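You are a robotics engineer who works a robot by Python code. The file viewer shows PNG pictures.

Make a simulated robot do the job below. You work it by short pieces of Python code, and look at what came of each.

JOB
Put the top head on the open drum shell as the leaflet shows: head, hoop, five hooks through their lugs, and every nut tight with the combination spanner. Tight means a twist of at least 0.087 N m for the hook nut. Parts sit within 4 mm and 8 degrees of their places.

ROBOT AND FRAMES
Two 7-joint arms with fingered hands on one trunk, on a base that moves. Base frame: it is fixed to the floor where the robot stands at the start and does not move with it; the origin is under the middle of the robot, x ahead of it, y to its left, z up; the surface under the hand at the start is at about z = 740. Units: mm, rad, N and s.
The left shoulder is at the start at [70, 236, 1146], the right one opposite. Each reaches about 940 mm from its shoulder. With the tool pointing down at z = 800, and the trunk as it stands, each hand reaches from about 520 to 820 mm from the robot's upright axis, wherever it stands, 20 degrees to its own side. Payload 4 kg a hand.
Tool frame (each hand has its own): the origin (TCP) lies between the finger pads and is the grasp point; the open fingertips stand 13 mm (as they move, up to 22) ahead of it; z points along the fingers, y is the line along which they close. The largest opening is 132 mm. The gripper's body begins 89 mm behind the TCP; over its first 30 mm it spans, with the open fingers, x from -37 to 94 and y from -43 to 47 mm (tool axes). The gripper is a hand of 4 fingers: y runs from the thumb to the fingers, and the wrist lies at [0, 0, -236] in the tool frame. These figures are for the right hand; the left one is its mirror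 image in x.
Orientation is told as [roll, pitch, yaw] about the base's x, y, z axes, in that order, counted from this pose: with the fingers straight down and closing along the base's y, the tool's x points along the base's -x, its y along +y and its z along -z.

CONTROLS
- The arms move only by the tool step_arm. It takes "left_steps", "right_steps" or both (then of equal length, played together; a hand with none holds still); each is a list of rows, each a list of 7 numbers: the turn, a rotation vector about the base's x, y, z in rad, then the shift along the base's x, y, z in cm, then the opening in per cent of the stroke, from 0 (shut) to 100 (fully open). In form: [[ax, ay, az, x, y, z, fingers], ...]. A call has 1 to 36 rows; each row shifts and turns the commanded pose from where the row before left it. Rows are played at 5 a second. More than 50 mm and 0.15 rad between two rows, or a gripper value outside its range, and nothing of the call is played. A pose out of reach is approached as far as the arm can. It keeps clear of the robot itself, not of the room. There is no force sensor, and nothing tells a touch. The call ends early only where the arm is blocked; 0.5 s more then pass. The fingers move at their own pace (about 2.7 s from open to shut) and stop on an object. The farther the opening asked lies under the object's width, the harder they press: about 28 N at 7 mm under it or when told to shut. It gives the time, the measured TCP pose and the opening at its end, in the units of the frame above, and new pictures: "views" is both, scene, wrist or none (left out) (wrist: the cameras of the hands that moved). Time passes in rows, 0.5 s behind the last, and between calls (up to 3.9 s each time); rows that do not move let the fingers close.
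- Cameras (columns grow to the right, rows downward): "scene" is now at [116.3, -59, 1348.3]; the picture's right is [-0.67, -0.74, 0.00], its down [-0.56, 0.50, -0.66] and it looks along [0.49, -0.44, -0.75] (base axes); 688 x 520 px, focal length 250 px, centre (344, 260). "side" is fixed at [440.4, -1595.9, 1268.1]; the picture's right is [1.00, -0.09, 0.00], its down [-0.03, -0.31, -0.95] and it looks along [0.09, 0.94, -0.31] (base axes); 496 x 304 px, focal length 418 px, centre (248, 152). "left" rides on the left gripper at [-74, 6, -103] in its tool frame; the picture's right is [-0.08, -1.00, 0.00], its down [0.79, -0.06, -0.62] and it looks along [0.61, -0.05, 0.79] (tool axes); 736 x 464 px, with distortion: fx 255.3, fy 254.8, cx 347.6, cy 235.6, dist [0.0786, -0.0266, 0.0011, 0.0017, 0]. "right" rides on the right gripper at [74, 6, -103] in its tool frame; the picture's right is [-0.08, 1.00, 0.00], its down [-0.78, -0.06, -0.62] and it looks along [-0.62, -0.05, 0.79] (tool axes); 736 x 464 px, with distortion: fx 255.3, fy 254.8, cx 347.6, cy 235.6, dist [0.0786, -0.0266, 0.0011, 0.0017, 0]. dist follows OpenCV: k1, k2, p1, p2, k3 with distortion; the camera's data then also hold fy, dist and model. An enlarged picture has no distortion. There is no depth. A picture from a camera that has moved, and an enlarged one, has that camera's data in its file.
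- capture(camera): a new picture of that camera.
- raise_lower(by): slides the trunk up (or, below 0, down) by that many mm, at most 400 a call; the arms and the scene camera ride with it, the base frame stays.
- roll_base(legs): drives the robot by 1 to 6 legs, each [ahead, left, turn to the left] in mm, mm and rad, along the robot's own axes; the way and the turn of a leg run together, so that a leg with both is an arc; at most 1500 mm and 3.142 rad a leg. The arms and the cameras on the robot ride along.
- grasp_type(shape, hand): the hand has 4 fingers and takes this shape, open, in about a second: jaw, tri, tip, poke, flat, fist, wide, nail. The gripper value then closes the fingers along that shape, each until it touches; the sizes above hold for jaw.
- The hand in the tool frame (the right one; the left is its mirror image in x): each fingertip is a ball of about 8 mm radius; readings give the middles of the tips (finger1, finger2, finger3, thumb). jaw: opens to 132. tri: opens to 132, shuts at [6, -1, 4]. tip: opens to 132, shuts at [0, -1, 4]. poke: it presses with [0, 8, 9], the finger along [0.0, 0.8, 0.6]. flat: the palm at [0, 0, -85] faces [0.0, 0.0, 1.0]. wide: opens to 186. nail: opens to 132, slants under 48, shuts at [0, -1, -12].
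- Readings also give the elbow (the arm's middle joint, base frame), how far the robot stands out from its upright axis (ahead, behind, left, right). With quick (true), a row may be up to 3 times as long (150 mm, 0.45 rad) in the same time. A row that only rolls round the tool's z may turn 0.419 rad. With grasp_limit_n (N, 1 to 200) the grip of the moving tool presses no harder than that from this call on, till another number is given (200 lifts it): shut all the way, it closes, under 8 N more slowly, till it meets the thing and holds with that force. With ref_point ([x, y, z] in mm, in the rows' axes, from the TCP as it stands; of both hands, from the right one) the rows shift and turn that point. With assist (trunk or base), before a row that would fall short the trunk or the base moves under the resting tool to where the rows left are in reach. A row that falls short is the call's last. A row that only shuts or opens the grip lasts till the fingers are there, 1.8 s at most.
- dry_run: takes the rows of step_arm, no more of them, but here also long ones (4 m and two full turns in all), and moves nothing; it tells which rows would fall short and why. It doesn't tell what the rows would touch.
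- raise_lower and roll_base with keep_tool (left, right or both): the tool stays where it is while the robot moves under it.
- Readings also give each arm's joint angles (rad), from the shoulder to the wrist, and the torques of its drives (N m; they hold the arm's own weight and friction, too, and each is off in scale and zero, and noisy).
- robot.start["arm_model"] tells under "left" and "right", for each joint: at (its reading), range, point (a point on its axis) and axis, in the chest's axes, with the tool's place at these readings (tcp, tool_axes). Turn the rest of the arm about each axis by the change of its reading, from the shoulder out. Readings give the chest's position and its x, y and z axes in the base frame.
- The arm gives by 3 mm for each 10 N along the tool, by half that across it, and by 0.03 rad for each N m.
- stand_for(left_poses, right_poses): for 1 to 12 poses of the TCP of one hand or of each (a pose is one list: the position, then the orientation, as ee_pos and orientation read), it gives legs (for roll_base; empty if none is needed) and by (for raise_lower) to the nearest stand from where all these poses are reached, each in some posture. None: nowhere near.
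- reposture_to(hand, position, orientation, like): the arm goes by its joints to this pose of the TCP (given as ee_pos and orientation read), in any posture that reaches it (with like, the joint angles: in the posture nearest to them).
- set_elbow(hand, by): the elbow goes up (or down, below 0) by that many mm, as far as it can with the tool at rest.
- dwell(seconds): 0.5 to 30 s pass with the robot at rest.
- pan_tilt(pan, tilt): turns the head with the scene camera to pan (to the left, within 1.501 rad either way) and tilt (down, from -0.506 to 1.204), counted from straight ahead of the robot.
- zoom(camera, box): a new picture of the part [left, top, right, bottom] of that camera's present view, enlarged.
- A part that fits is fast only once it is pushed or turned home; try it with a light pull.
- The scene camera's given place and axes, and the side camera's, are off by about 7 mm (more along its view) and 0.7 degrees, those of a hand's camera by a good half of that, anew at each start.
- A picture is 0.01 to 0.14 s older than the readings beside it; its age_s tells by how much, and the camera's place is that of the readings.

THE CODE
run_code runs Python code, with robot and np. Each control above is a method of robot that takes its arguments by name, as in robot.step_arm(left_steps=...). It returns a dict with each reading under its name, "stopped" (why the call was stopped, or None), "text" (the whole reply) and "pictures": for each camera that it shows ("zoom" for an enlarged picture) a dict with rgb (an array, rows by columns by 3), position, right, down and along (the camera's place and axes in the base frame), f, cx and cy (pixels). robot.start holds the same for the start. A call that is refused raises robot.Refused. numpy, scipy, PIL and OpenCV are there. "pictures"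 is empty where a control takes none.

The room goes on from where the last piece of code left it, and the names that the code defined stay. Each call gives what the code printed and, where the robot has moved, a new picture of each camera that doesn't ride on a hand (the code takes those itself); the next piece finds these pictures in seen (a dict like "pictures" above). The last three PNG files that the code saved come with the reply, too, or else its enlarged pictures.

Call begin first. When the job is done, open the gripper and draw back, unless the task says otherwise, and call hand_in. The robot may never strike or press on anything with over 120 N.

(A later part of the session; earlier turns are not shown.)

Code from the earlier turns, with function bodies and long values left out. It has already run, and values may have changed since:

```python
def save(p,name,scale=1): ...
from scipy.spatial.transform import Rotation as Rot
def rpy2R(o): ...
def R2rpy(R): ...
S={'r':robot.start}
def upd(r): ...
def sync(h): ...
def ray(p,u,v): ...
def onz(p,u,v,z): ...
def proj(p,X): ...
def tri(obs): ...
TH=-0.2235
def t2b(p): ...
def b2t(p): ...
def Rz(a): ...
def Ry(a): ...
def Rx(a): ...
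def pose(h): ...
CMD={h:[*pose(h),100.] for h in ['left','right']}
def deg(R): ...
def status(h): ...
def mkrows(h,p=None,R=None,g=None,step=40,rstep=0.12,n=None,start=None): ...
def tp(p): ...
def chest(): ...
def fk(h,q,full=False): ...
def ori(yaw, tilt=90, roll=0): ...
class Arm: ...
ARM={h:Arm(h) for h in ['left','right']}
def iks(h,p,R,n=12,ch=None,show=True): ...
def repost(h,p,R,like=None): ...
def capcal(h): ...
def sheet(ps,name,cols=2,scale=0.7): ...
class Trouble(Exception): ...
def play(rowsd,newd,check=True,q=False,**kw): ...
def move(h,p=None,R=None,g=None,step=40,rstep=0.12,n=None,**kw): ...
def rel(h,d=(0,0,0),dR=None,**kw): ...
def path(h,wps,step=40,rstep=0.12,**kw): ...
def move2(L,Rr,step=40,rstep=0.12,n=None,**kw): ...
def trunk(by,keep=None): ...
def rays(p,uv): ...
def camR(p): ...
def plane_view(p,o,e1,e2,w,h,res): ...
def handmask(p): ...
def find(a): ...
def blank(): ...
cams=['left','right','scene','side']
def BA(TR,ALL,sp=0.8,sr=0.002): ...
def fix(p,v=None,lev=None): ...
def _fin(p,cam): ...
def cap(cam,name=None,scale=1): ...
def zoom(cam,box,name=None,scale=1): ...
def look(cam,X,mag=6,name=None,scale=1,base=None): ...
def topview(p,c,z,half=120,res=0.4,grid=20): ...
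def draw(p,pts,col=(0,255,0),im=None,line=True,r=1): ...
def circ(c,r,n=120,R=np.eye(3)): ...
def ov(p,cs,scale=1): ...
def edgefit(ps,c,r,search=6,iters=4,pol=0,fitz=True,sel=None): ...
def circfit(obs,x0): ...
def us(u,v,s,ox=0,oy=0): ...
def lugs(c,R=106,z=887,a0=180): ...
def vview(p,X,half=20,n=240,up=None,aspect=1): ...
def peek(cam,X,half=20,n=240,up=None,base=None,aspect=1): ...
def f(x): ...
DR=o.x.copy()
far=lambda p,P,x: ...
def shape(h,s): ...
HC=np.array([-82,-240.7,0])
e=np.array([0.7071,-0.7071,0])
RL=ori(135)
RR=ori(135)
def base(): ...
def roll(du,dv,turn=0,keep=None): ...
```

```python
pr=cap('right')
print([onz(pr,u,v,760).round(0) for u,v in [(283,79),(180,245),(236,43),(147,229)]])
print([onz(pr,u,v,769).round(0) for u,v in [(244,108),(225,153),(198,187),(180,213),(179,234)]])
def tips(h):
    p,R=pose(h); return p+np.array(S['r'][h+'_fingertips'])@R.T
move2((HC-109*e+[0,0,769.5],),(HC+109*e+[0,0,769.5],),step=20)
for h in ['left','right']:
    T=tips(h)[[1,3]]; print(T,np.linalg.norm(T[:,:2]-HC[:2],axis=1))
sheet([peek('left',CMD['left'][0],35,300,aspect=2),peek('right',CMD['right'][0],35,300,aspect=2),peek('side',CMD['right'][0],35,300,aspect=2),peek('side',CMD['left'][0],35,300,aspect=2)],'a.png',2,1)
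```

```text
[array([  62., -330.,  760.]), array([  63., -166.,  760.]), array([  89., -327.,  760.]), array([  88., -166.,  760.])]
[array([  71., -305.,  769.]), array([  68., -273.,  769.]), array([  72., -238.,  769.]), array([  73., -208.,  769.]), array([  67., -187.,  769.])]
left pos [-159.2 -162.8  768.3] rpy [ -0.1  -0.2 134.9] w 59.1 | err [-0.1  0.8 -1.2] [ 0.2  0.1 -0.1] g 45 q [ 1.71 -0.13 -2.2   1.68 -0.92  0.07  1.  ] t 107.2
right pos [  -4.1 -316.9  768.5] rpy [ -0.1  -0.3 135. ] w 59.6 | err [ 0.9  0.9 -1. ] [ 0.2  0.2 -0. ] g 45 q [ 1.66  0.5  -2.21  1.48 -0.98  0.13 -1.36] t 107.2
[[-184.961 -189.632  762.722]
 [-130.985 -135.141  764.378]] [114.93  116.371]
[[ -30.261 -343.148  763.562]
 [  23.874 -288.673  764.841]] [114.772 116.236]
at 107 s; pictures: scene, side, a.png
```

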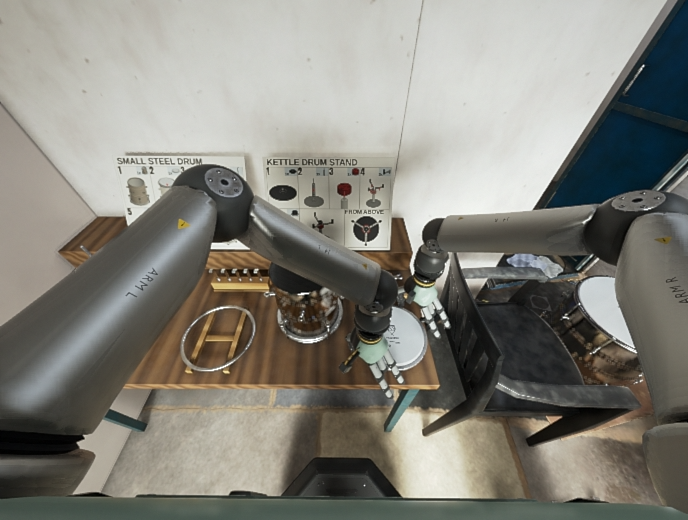

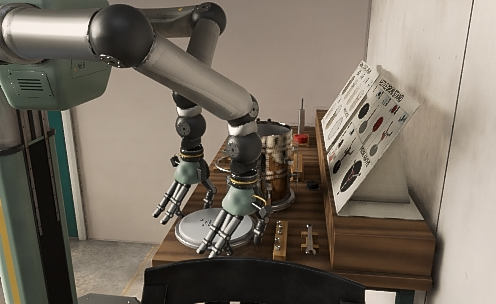

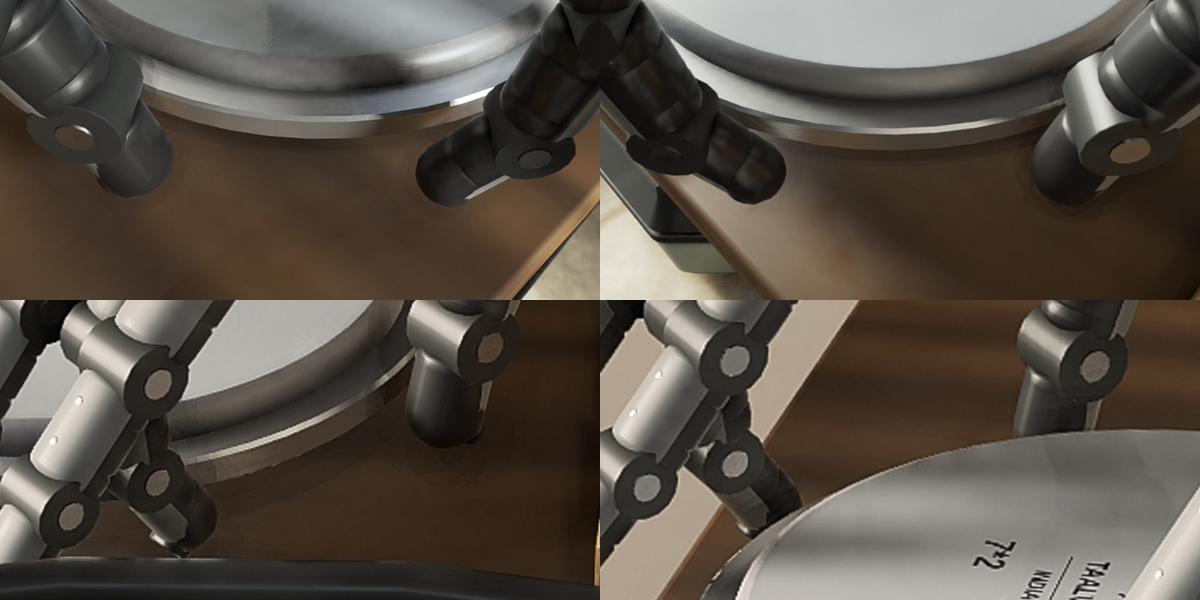

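```python
def jac(h):
    cp,cR=chest(); p,R,P,A=ARM[h].fk(np.array(S['r'][h+'_joint angles'])); return np.vstack([cR@np.cross(A,p-P).T/1000,cR@A.T])
def tq(h): return np.array(S['r'][h+'_joint torques'])
t0={h:tq(h) for h in ['left','right']}
for d in [104,102,100.5,99]:
    move2((HC-d*e+[0,0,769.5],),(HC+d*e+[0,0,769.5],),n=2,q=True)
    for h in ['left','right']:
        T=tips(h)[[1,3]]; print(d,h,np.linalg.norm(T[:,:2]-HC[:2],axis=1),S['r'][h+'_grip_width'],(tq(h)-t0[h]).round(2),np.degrees(Rot.from_matrix(pose(h)[1]@CMD[h][1].T).as_rotvec()).round(1))
sheet([peek('left',CMD['left'][0],35,300,aspect=2),peek('right',CMD['right'][0],35,300,aspect=2),peek('side',CMD['right'][0],35,300,aspect=2),peek('side',CMD['left'][0],35,300,aspect=2)],'a.png',2,1)
```

```text
104 left [112.04  113.573] 59.1 [ 0.03 -0.23  0.03 -1.25 -0.12  0.12 -0.05] [ 0.2  0.2 -0.1]
104 right [110.508 113.029] 59.6 [-0.94 -0.62  0.64  0.23 -0.03  0.08  0.01] [ 0.4  0.1 -0.1]
102 left [107.869 109.821] 59.1 [ 0.31 -0.05  0.17 -0.44 -0.17  0.16 -0.01] [ 0.2  0.1 -0.1]
102 right [110.168 111.506] 59.7 [-0.32 -0.69  0.14  0.19 -0.02  0.08 -0.06] [0.2 0.1 0. ]
100.5 left [107.306 108.599] 59.3 [-0.09  0.89 -0.25 -1.6   0.07 -0.02 -0.07] [ 0.2  0.1 -0.1]
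100.5 right [107.942 109.623] 59.7 [-0.88 -0.05  0.29 -0.08  0.12  0.23 -0.04] [0.2 0.1 0. ]
99 left [108.882 109.18 ] 59.8 [ 1.78  0.26  0.87 -2.13  0.62 -0.61  0.02] [ 0.3  0.2 -0.1]
99 right [107.133 108.991] 60.1 [-1.62 -1.53  0.62  1.34  0.37  0.85  0.01] [0.2 0.  0. ]
at 110 s; pictures: scene, side, a.png
```

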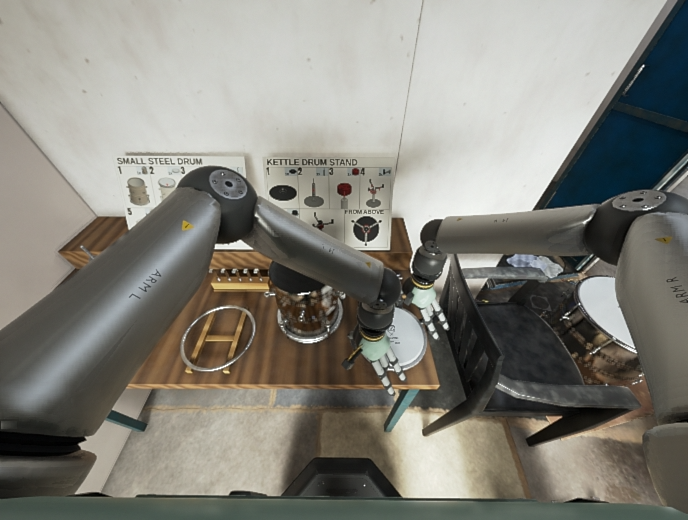

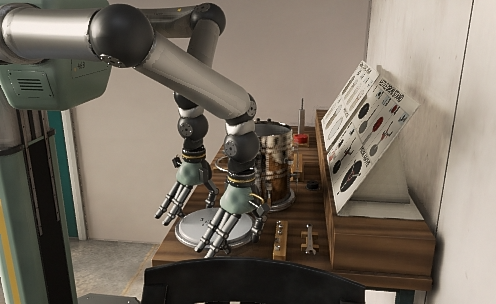

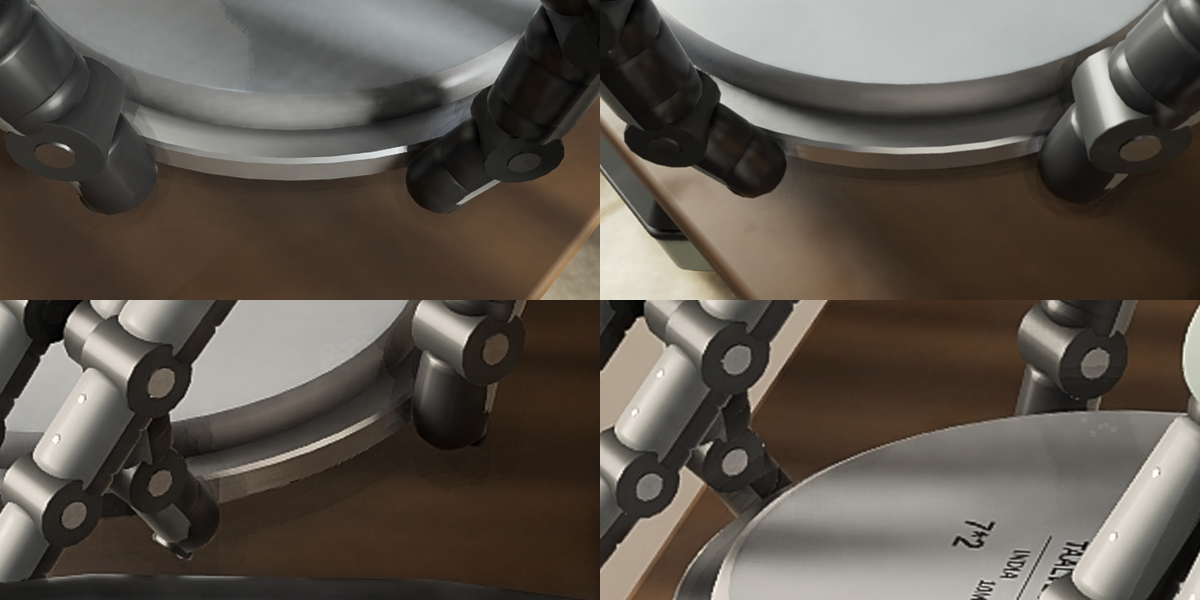

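```python
d=97.5
move2((HC-d*e+[0,0,769.5],),(HC+d*e+[0,0,769.5],),n=2,q=True)
move2((HC-d*e+[0,0,790],),(HC+d*e+[0,0,790],),step=4)
for h in ['left','right']: print(S['r'][h+'_grip_width'],(tq(h)-t0[h]).round(2))
sheet([peek('left',CMD['left'][0],35,300,aspect=2),peek('right',CMD['right'][0],35,300,aspect=2),peek('side',HC+[0,0,780],70,300,aspect=2),peek('scene',HC+[0,0,780],110,300,aspect=2)],'a.png',2,1)
```

```text
left pos [-153.1 -167.5  789.1] rpy [ -0.1  -0.5 134.8] w 59.7 | err [-2.1  4.3 -0.9] [ 0.4  0.3 -0.2] g 45 q [ 1.74 -0.13 -2.17  1.68 -0.95  0.11  1.  ] t 112.6
right pos [ -10.2 -310.6  790.2] rpy [ -0.1  -0.1 135.1] w 60.4 | err [ 2.8 -0.9  0.2] [0.2 0.  0.1] g 45 q [ 1.7   0.51 -2.19  1.55 -1.02  0.12 -1.32] t 112.6
59.7 [ 1.74  1.39  1.9  -1.99  0.64 -0.68  0.01]
60.4 [-1.83 -0.98  1.13  2.    0.29  1.01 -0.02]
at 113 s; pictures: scene, side, a.png
```

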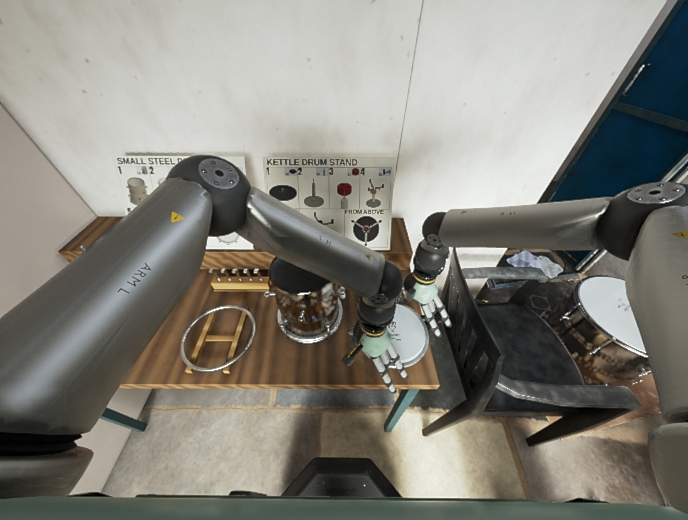

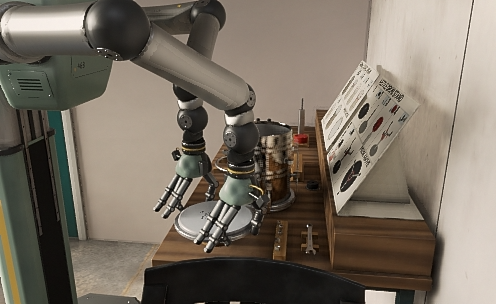

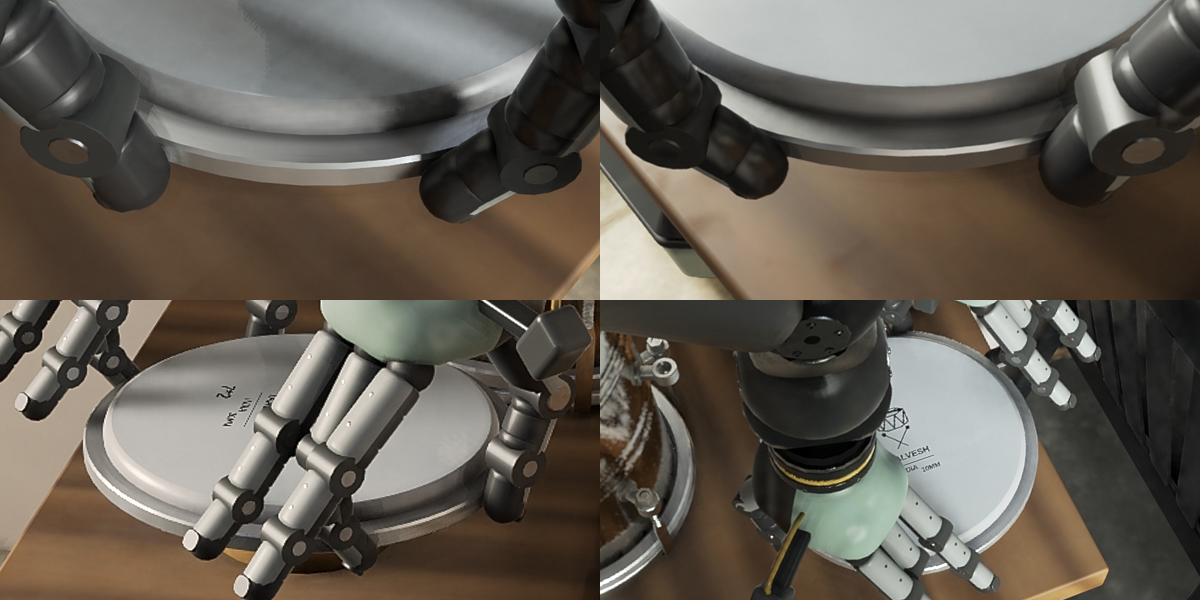

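```python
d=96
def both(C,d,z,**kw): return move2((np.array([C[0],C[1],z])-d*e,),(np.array([C[0],C[1],z])+d*e,),**kw)
both(HC,d,792,n=2,q=True)
both(HC,d,900,step=10)
for h in ['left','right']: print(S['r'][h+'_grip_width'],(tq(h)-t0[h]).round(2))
both(HC,d,995,step=10)
for h in ['left','right']: print(S['r'][h+'_grip_width'],(tq(h)-t0[h]).round(2))
sheet([peek('left',pose('left')[0],35,300,aspect=2),peek('right',pose('right')[0],35,300,aspect=2)],'a.png',2,1)
```

```text
left pos [-151.9 -167.2  899.1] rpy [ -0.1  -0.6 134.7] w 59.8 | err [-2.   5.6 -0.9] [ 0.5  0.3 -0.3] g 45 q [ 1.96 -0.06 -2.02  1.8  -1.04  0.28  1.05] t 116.2
right pos [ -11.8 -310.9  899.6] rpy [ -0.1   0.  135. ] w 59.7 | err [ 2.3 -2.4 -0.4] [ 0.1 -0.1  0. ] g 45 q [ 1.91  0.57 -2.12  1.67 -1.18  0.24 -1.29] t 116.2
59.8 [ 1.09  3.09  2.18 -5.9   1.3  -1.72  0.09]
59.7 [-4.06 -3.65  2.32  2.26  0.87  2.2   0.03]
left pos [-152.8 -168.4  992.6] rpy [ -0.1  -0.6 134.8] w 59.7 | err [-2.9  4.4 -2.4] [ 0.5  0.3 -0.2] g 45 q [ 2.12 -0.   -1.9   1.82 -1.12  0.46  1.05] t 118.8
right pos [ -10.9 -309.8  993.9] rpy [  0.   0. 135.] w 59.7 | err [ 3.2 -1.2 -1.1] [0. 0. 0.] g 45 q [ 2.09  0.56 -2.1   1.68 -1.29  0.4  -1.3 ] t 118.8
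59.7 [ 0.43  3.53  2.1  -6.2   1.2  -1.67  0.02]
59.7 [-3.85 -4.03  2.26  0.59  0.6   2.09  0.01]
at 119 s; pictures: scene, side, a.png
```

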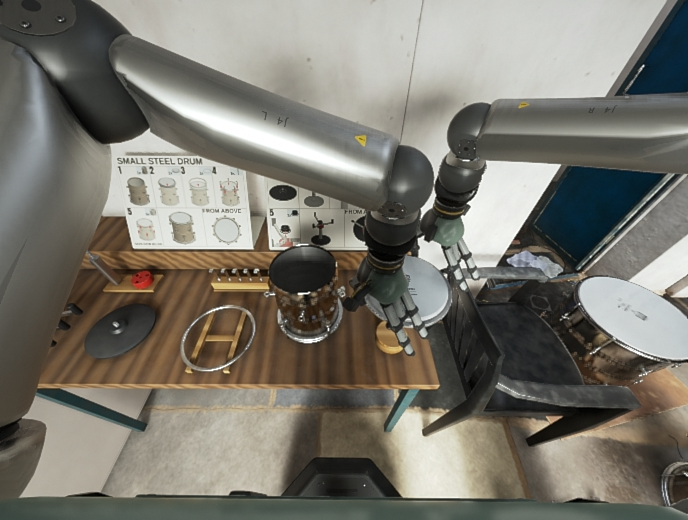

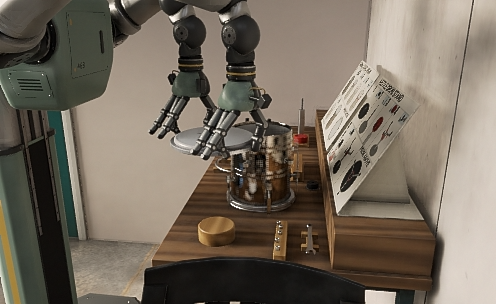

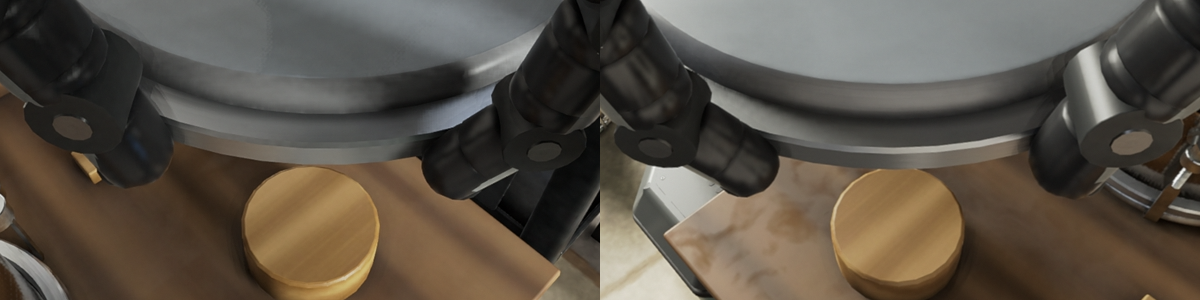

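```python
C=np.array([2.5,0.6])
both(C,d,995,step=10)
both(C,d,976,step=5)
T=np.vstack([tips(h)[[1,3]] for h in ['left','right']]); print(T,T.mean(0))
DC=DR[:2]
def hm(z): return [circ([*DC,z],101.5,60),circ([*DC,z-7],101.5,60),circ([*DC,z+9.5],87,60)]
zr=T[:,2].mean()+4.5
sheet([ov(peek(c,[*DC,zr],60 if c=='side' else 110,330,aspect=1.8),hm(zr)) for c in cams],'a.png',2,1)
```

```text
left pos [-67.7  73.7 992.3] rpy [  0.1  -0.5 134.9] w 59.2 | err [-2.3  5.2 -2.7] [ 0.3  0.4 -0.1] g 45 q [ 2.21  0.53 -2.19  1.92 -1.14  0.42  0.53] t 124.5
right pos [ 74.1 -68.2 995.1] rpy [  0.1   0.  135. ] w 59.3 | err [ 3.7 -0.9  0.1] [-0.  0.  0.] g 45 q [ 1.94 -0.25 -2.24  0.78 -1.27  0.78 -1.33] t 124.5
left pos [-67.1  74.6 976.2] rpy [ -0.1  -0.6 134.9] w 60.0 | err [-1.7  6.1  0.2] [ 0.5  0.4 -0.1] g 45 q [ 2.17  0.53 -2.2   1.93 -1.13  0.38  0.53] t 125.7
right pos [ 75.3 -68.  976.1] rpy [ -0.1   0.1 134.9] w 59.6 | err [ 5.  -0.7  0.1] [-0.  -0.1 -0.1] g 45 q [ 1.91 -0.24 -2.23  0.79 -1.24  0.74 -1.31] t 125.7
[[-93.409  49.14  971.569]
 [-38.93  102.987 973.142]
 [ 47.87  -94.815 970.561]
 [103.257 -40.603 971.439]] [  4.697   4.177 971.678]
at 126 s; pictures: scene, side, a.png
```

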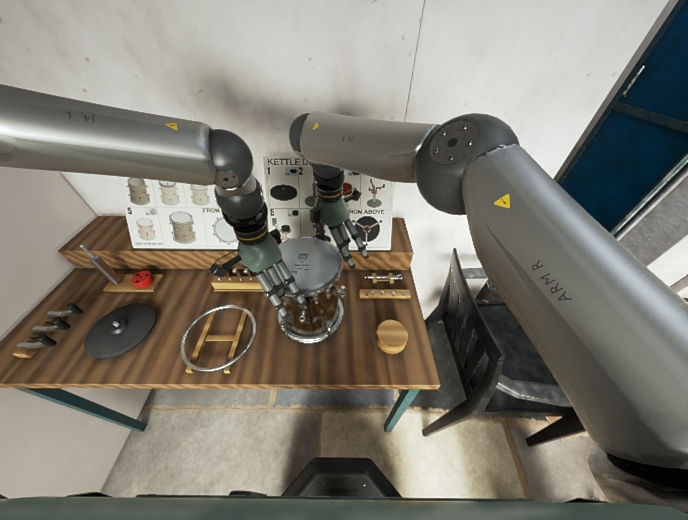

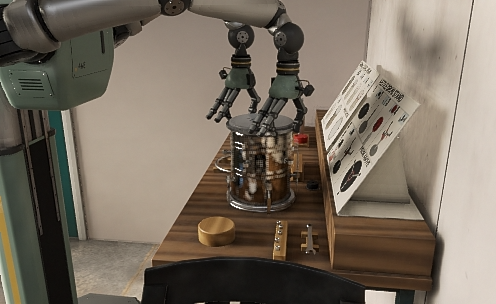

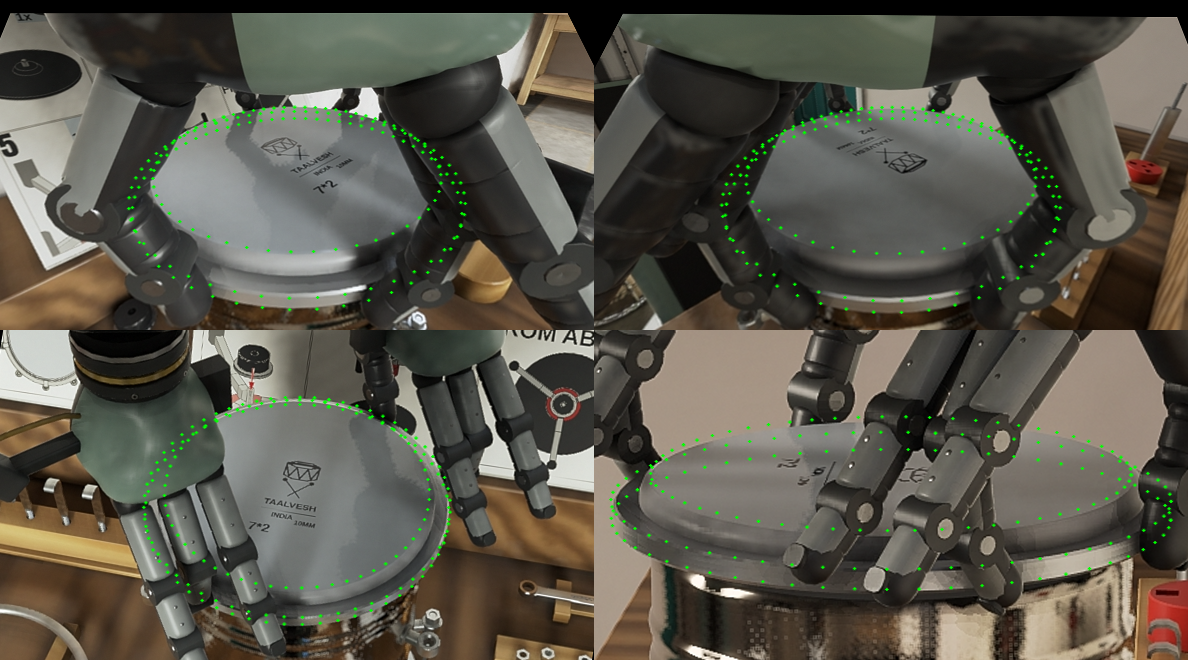

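```python
SIG=np.array([.6,.6,.4,.5,.08,.08,.04])
def force(h,tref):
    J=jac(h); A=J[:3].T/SIG[:,None]; return -np.linalg.lstsq(A,(tq(h)-tref)/SIG,rcond=None)[0]   # force of the world on the tool
C=np.array([1.7,-0.3])
both(C,d,972,n=2,q=True); t1={h:tq(h) for h in ['left','right']}
for z in [968,964,960,957,955,953]:
    both(C,d,z,n=2,q=True)
    print(z,[ (pose(h)[0].round(1),force(h,t1[h]).round(1)) for h in ['left','right']])
    if max(force(h,t1[h])[2] for h in ['left','right'])>6: break
sheet([ov(peek(c,[*DC,952],60 if c=='side' else 110,330,aspect=1.8),hm(951.5)) for c in cams],'a.png',2,1)
```

```text
968 [(array([-68.2,  73.5, 965.1]), array([-0.1,  0.3,  1.4])), (array([ 74.6, -67.8, 968.2]), array([-0.5, -0. ,  0.6]))]
964 [(array([-68.5,  73.9, 962.4]), array([-0. ,  0.3,  0.6])), (array([ 72.6, -69.3, 964. ]), array([-0.6,  0.5,  0.5]))]
960 [(array([-69.3,  72.7, 958.6]), array([0.2, 0.2, 1.2])), (array([ 72.6, -67.8, 959.7]), array([-0.3,  0.5, -0.1]))]
957 [(array([-68.8,  71.8, 953.9]), array([-0.3,  0.6,  0.2])), (array([ 73.7, -69.6, 956.9]), array([ 0. , -0.4,  0.2]))]
955 [(array([-68.9,  72.2, 953.3]), array([-0.6, -0.4,  0.7])), (array([ 72.3, -68.8, 954.7]), array([-0. ,  0.4, -0.5]))]
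953 [(array([-67.7,  72.9, 952.4]), array([-0.2,  0.5,  4.4])), (array([ 72.3, -69.7, 952.6]), array([-0.1,  0.3,  1.9]))]
at 132 s; pictures: scene, side, a.png
```

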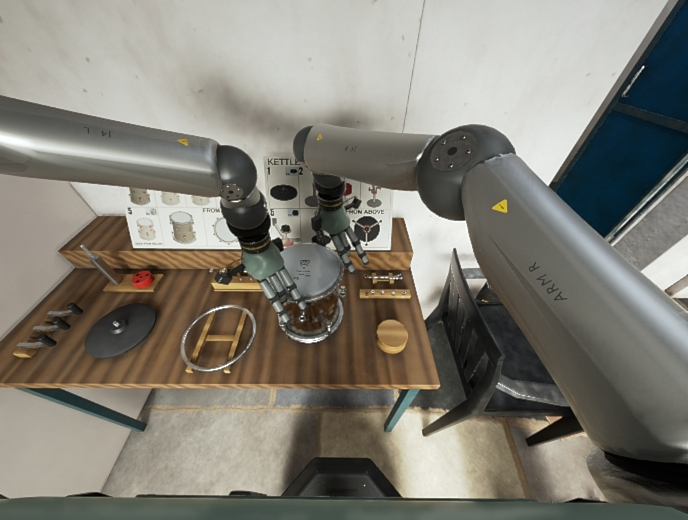

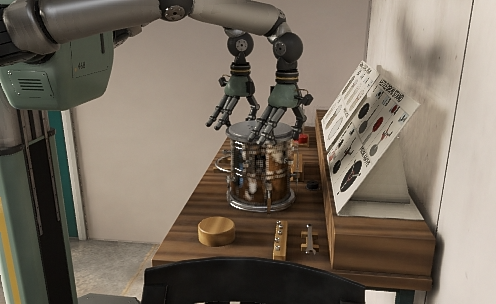

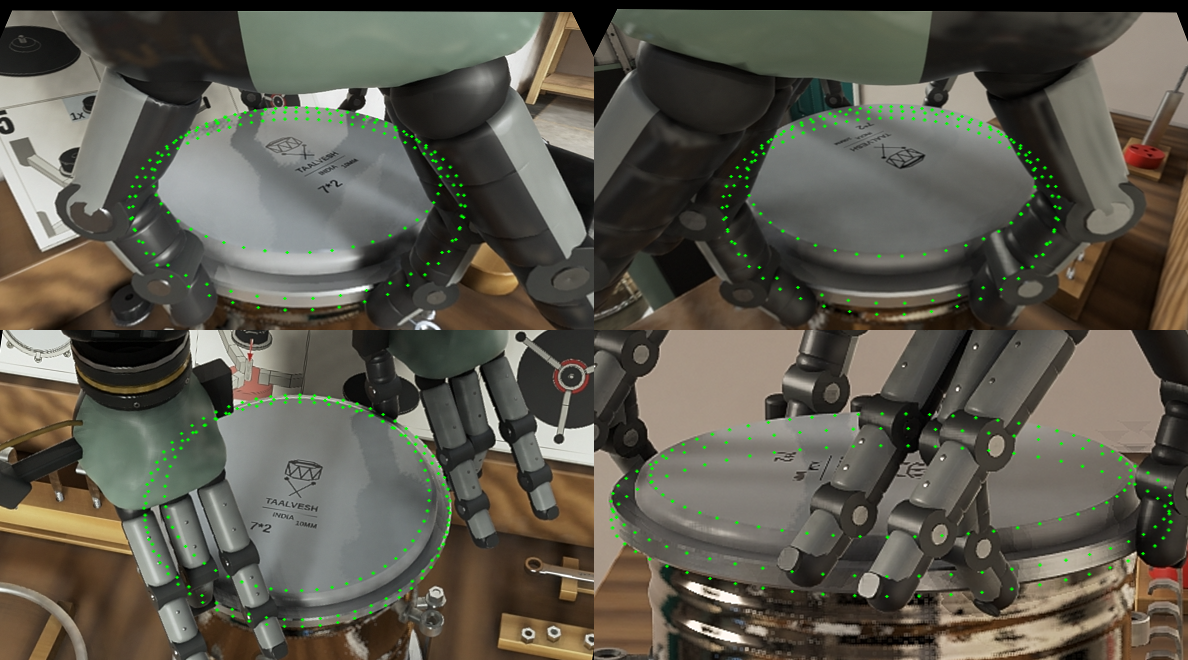

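```python
both(C,d,951.5,n=2,q=True); print([force(h,t1[h]).round(1) for h in ['left','right']])
both(C,101,953,n=3,q=True); both(C,112,953,n=3,q=True); both(C,112,1030,step=25)
sheet([ov(peek(c,[*DC,952],60 if c=='side' else 110,330,aspect=1.8),hm(952.5)) for c in cams],'a.png',2,1)
```

```text
[array([0.8, 1.3, 3.6]), array([ 0.1, -0.6,  3.8])]
left pos [ -77.6   80.  1027.6] rpy [  0.2  -0.1 134.8] w 59.3 | err [-0.1  1.1 -2.4] [-0.1  0.2 -0.2] g 45 q [ 2.24  0.59 -2.1   1.96 -1.25  0.46  0.5 ] t 136.5
right pos [  82.2  -79.8 1030.8] rpy [  0.   -0.2 135.1] w 59.5 | err [ 1.3 -0.3  0.8] [0.1 0.1 0.1] g 45 q [ 2.01 -0.26 -2.35  0.76 -1.23  0.93 -1.34] t 136.5
at 137 s; pictures: scene, side, a.png
```

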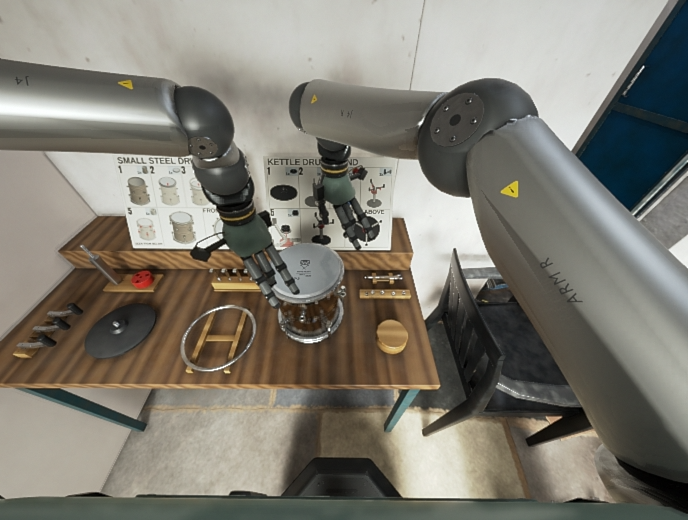

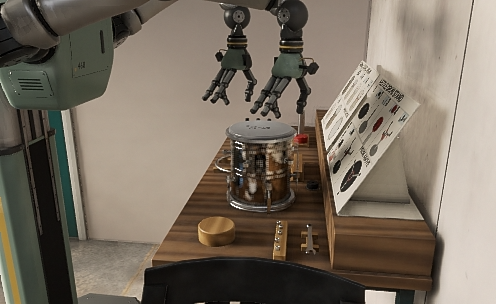

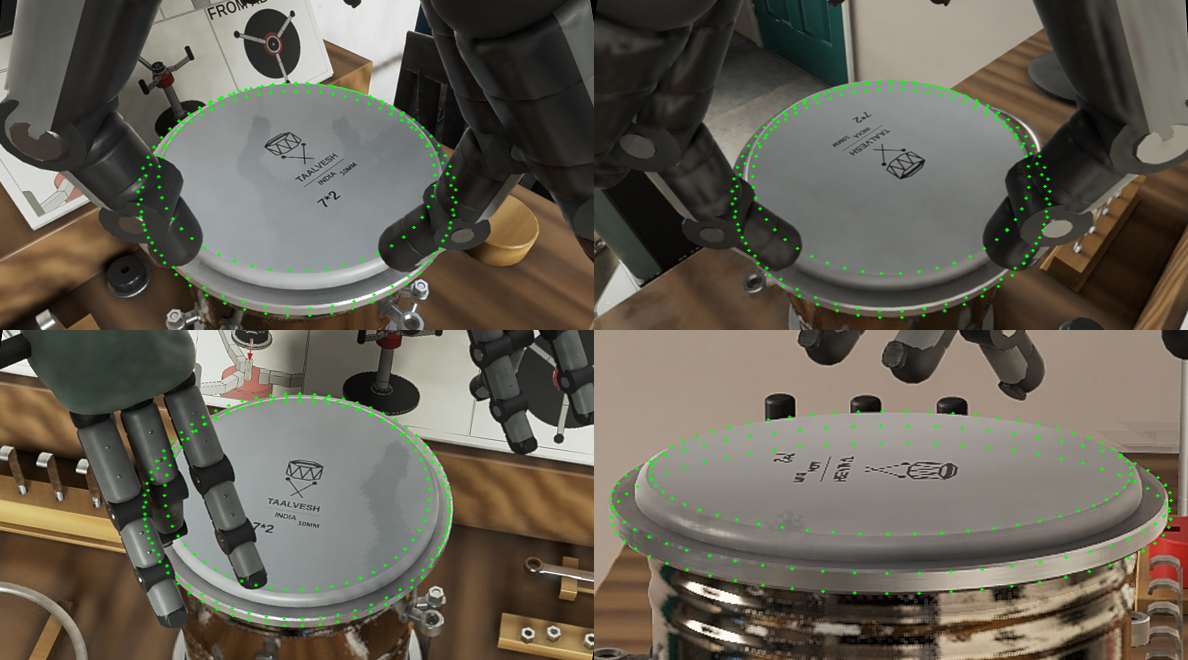

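```python
RH=ori(62); e=-np.array([np.cos(np.radians(62)),np.sin(np.radians(62)),0]); PC=np.array([-84,259.,0])
move2(([-20,130,1040],ori(90)),([-20,-130,1040],ori(90)))
roll(0,195)
both(PC,112,1020,q=True); move2((None,RH),(None,RH),q=True)
both(PC,112,820)
sheet([ov(cap(c),[circ([*PC[:2],760.3],102.3,60)]) for c in ['left','right']],'a.png',1,1)
```

```text
left pos [ -21.5  130.5 1039.8] rpy [ 0.3  0.2 89.9] w 59.3 | err [-1.5  0.5 -0.2] [-0.2  0.3 -0.1] g 45 q [ 2.31  0.56 -2.29  1.74 -1.19  0.56 -0.51] t 138.7
right pos [ -19.7 -129.4 1039.6] rpy [-0.2  0.  89.9] w 59.5 | err [ 0.3  0.6 -0.4] [-0.  -0.2 -0.1] g 45 q [ 2.15  0.15 -2.03  1.53 -1.23  0.58 -0.22] t 138.7
base (array([-574.648,   92.739]), np.float64(0.08594366926962356))
left pos [ -21.   326.3 1038.9] rpy [ 0.4  0.2 90.1] w 59.3 | err [0. 0. 0.] [0. 0. 0.] g 45 q [ 2.3   0.56 -2.29  1.74 -1.19  0.56 -0.51] t 140.9
right pos [ -19.3   67.  1039. ] rpy [-0.2  0.1 90. ] w 59.5 | err [0. 0. 0.] [0. 0. 0.] g 45 q [ 2.15  0.15 -2.03  1.53 -1.23  0.58 -0.23] t 140.9
left pos [-31.6 360.1 819.7] rpy [-0.3  0.1 62. ] w 59.3 | err [-0.2  2.2 -0.3] [-0.2 -0.2  0. ] g 45 q [ 1.8   0.69 -2.21  1.69 -1.05  0.11 -1.08] t 147.3
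right pos [-137.2  160.4  820.1] rpy [ 0.1  0.1 61.9] w 59.2 | err [-0.6  0.3  0.1] [-0.   0.1 -0.1] g 45 q [ 1.76 -0.07 -2.07  1.68 -1.04  0.13  0.65] t 147.3
at 147 s; pictures: scene, side, a.png
```

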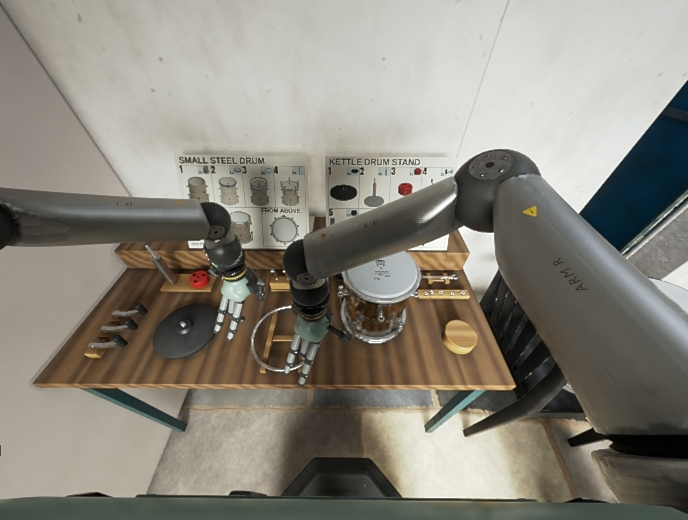

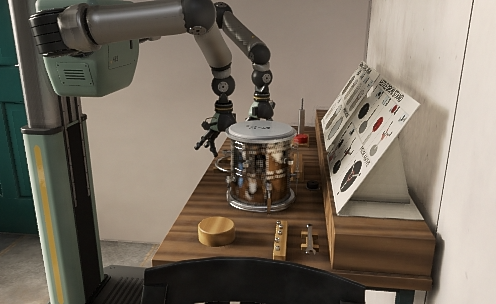

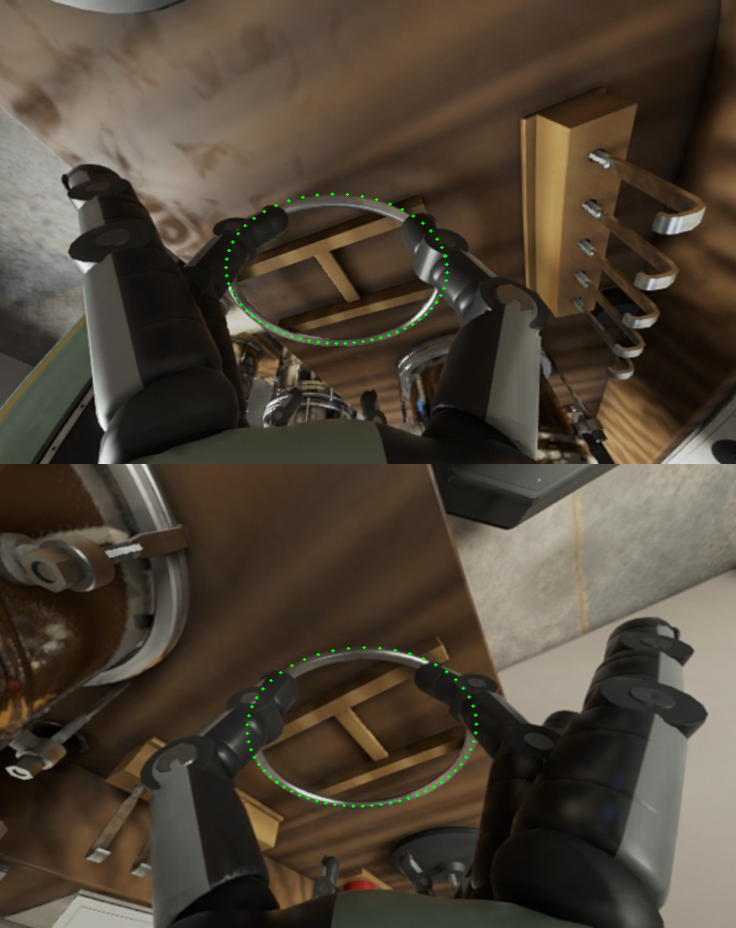

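```python
def both(C,d,z,**kw): return move2((np.array([C[0],C[1],z])-d*e,),(np.array([C[0],C[1],z])+d*e,),**kw)
PC=np.array([-84,258.3,0])
both(PC,109,763.8,step=15)
t1={h:tq(h) for h in ['left','right']}
for d in [104,102,100.5,99,97.5,96.3]:
    both(PC,d,763.8,n=2,q=True)
    print(d,[(force(h,t1[h]).round(1),tips(h)[[1,3],2].round(1)) for h in ['left','right']])
both(PC,d,785,step=4)
print(d,[(force(h,t1[h]).round(1)) for h in ['left','right']])
sheet([peek('left',pose('left')[0],35,300,aspect=2),peek('right',pose('right')[0],35,300,aspect=2),peek('side',PC+[0,0,780],70,300,aspect=2),peek('scene',PC+[0,0,780],110,300,aspect=2)],'a.png',2,1)
```

```text
left pos [-33.6 355.9 763.7] rpy [-0.3  0.  62. ] w 59.3 | err [-0.8  1.4 -0.1] [-0.1 -0.3  0. ] g 45 q [ 1.69  0.65 -2.22  1.63 -0.98  0.06 -1.1 ] t 148.7
right pos [-134.6  162.6  763.5] rpy [-0.1  0.1 61.9] w 59.2 | err [ 0.6  0.6 -0.3] [-0.1 -0.  -0.1] g 45 q [ 1.68 -0.12 -2.16  1.59 -0.96  0.09  0.63] t 148.7
104 [(array([ 0.5, -0.1, -1.4]), array([757.8, 759.6])), (array([-0.4, -0.7, -1.3]), array([758.5, 761. ]))]
102 [(array([ 2.2,  1.6, -1.7]), array([758.4, 760.2])), (array([-1.5, -2.5, -1.3]), array([758.8, 760. ]))]
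100.5 [(array([ 2.5,  3. , -2.2]), array([758.2, 760.6])), (array([-1.9, -3.1, -1.6]), array([757. , 759.4]))]
99 [(array([3.2, 5.8, 0.2]), array([757. , 759.2])), (array([-4. , -5.5, -1.1]), array([759.2, 760.2]))]
97.5 [(array([ 5.7,  8.8, -0.1]), array([757.2, 758.8])), (array([-5.3, -8.4,  0.5]), array([758.8, 760. ]))]
96.3 [(array([ 6.2,  9.7, -3.5]), array([756.8, 760.1])), (array([ -6.6, -10.3,  -0.4]), array([757.6, 758.5]))]
left pos [-37.2 349.9 783.8] rpy [-0.2 -0.3 62.5] w 59.9 | err [ 1.6  6.5 -1.2] [ 0.2 -0.4  0.5] g 45 q [ 1.73  0.66 -2.2   1.68 -1.03  0.05 -1.05] t 155.5
right pos [-132.4  169.3  782.6] rpy [ 0.1  0.6 62.1] w 60.1 | err [-3.2 -4.  -2.4] [-0.5  0.4  0.1] g 45 q [ 1.71 -0.13 -2.13  1.59 -1.    0.13  0.63] t 155.5
96.3 [array([ 6.3, 10. , -2.6]), array([-5.9, -9.4, -3.9])]
at 155 s; pictures: scene, side, a.png
```

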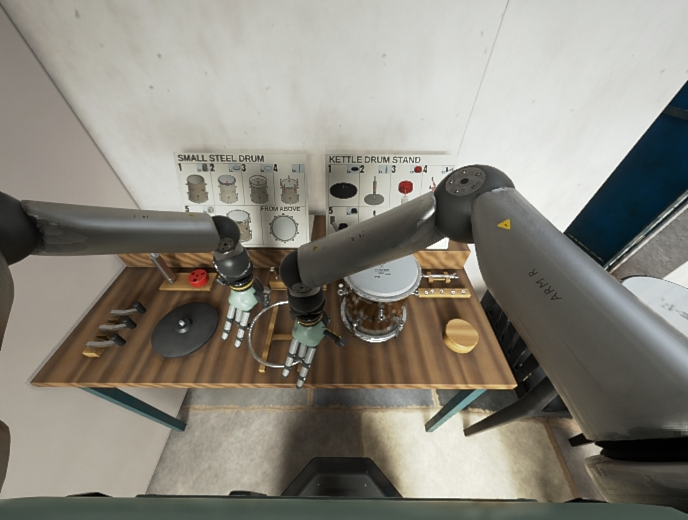

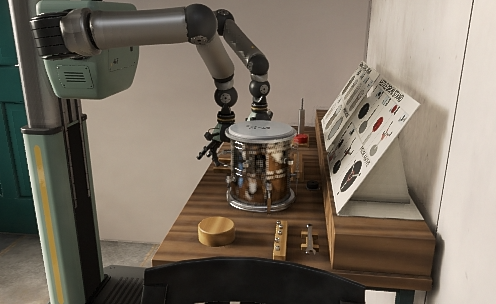

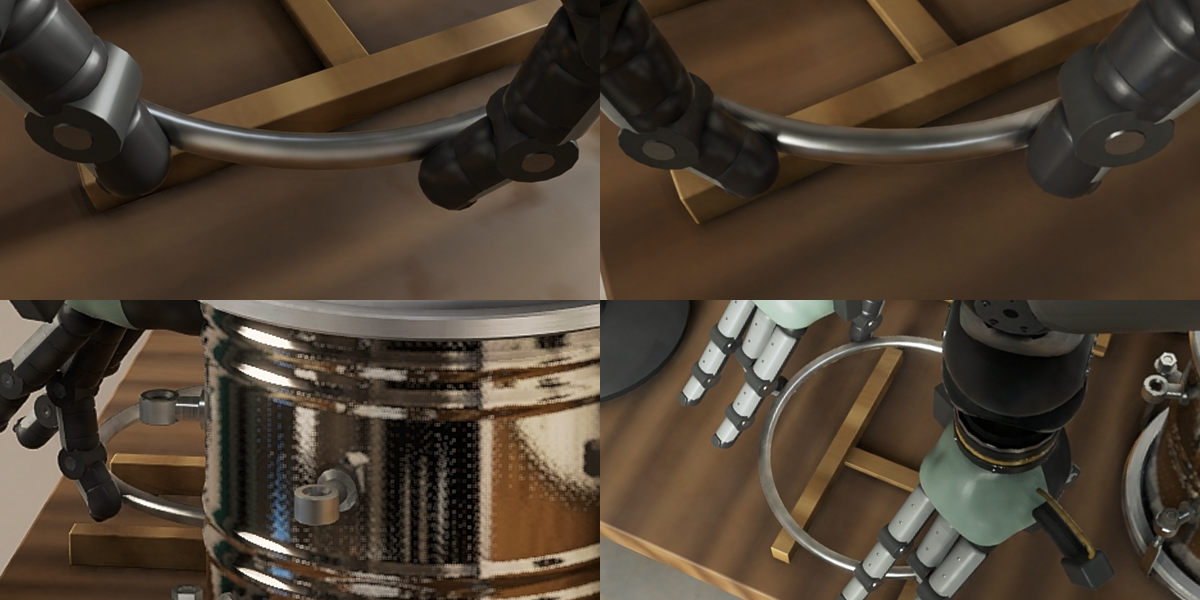

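```python
both(PC,d,1000,step=12,q=True); print([(force(h,t1[h]).round(1)) for h in ['left','right']])
C=np.array([3.0,1.2]); both(C,d,1000,step=12,q=True); both(C,d,978,step=6)
T=np.vstack([tips(h)[[1,3]] for h in ['left','right']]); print(T,T.mean(0))
zr=T[:,2].mean()+2
sheet([ov(peek(c,[*DC,965],60 if c=='side' else 110,330,aspect=1.8),[circ([*DC,zr],102.3,60),circ([*DC,962],87,60)]) for c in cams],'a.png',2,1)
```

```text
[array([ 7. , 11.7, -1.4]), array([ -7.4, -10.9,  -4.5])]
left pos [ 51.   92.6 975.9] rpy [-0.3 -0.5 62.4] w 59.3 | err [ 2.8  6.4 -2.1] [ 0.3 -0.5  0.4] g 45 q [ 1.98 -0.06 -2.13  1.11 -1.22  0.61 -0.89] t 165.9
right pos [-42.8 -89.  974.8] rpy [ 0.3  0.5 62. ] w 59.0 | err [-0.6 -5.2 -3.2] [-0.3  0.5 -0. ] g 45 q [ 2.14  0.54 -2.15  1.83 -1.2   0.4   0.14] t 165.9
[[  17.537  110.276  970.512]
 [  85.233   74.229  972.19 ]
 [ -76.663  -70.137  969.587]
 [  -8.633 -107.49   970.207]] [  4.368   1.72  970.624]
at 166 s; pictures: scene, side, a.png
```

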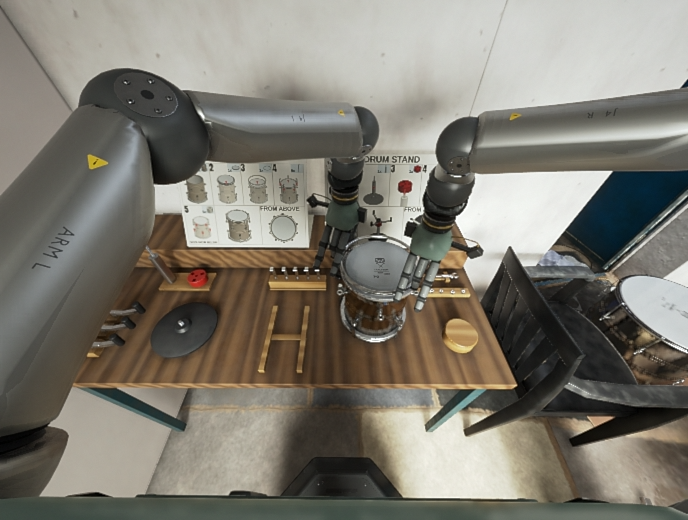

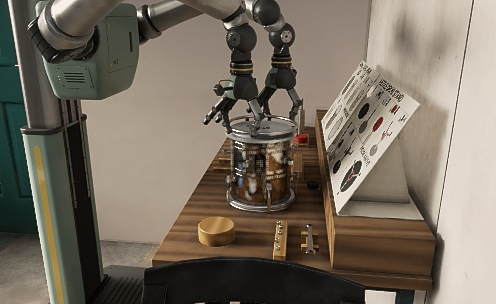

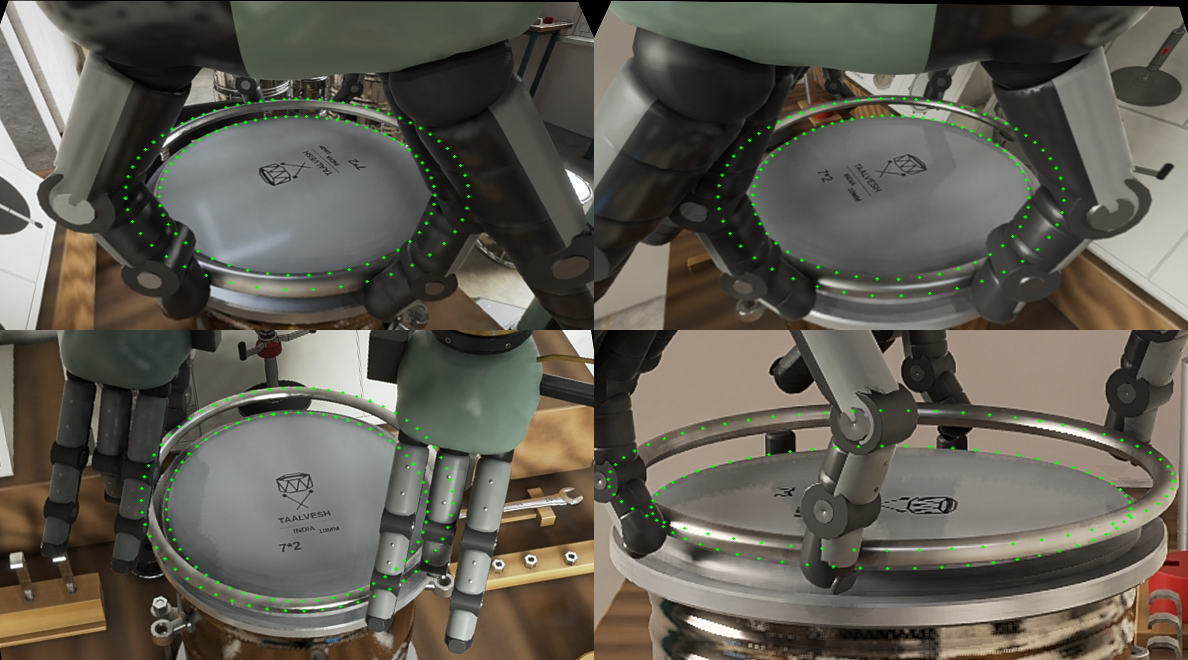

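```python
C=np.array([1.9,1.5]); both(C,d,974,n=2,q=True); t1={h:tq(h) for h in ['left','right']}
for z in [970,967,964,962,960.5,959]:
    both(C,d,z,n=2,q=True)
    F=[force(h,t1[h]) for h in ['left','right']]
    print(z,[ (pose(h)[0].round(1),force(h,t1[h]).round(1)) for h in ['left','right']])
    if F[0][2]+F[1][2]>7: break
sheet([ov(peek(c,[*DC,956],60 if c=='side' else 110,330,aspect=1.8),[circ([*DC,956.4],102.3,60),circ([*DC,962],87,60)]) for c in cams],'a.png',2,1)
```

```text
970 [(array([ 49.6,  92.1, 967.6]), array([-0.9, -0.1,  1.9])), (array([-44.2, -88.4, 966.1]), array([ 0.6,  0.2, -0.6]))]
967 [(array([ 50.3,  91.8, 965.6]), array([-0.4,  0.3,  0.4])), (array([-44.2, -87.2, 965.2]), array([ 0.5, -0.1,  0.4]))]
964 [(array([ 48. ,  92. , 962.4]), array([0.2, 0.7, 1.2])), (array([-45.4, -87.4, 962.2]), array([-0.4, -0.5,  2.4]))]
962 [(array([ 48.2,  92. , 962. ]), array([-0.1,  0.3,  3.5])), (array([-43.7, -88.8, 961.4]), array([ 0.1, -1. ,  5.7]))]
at 170 s; pictures: scene, side, a.png
```

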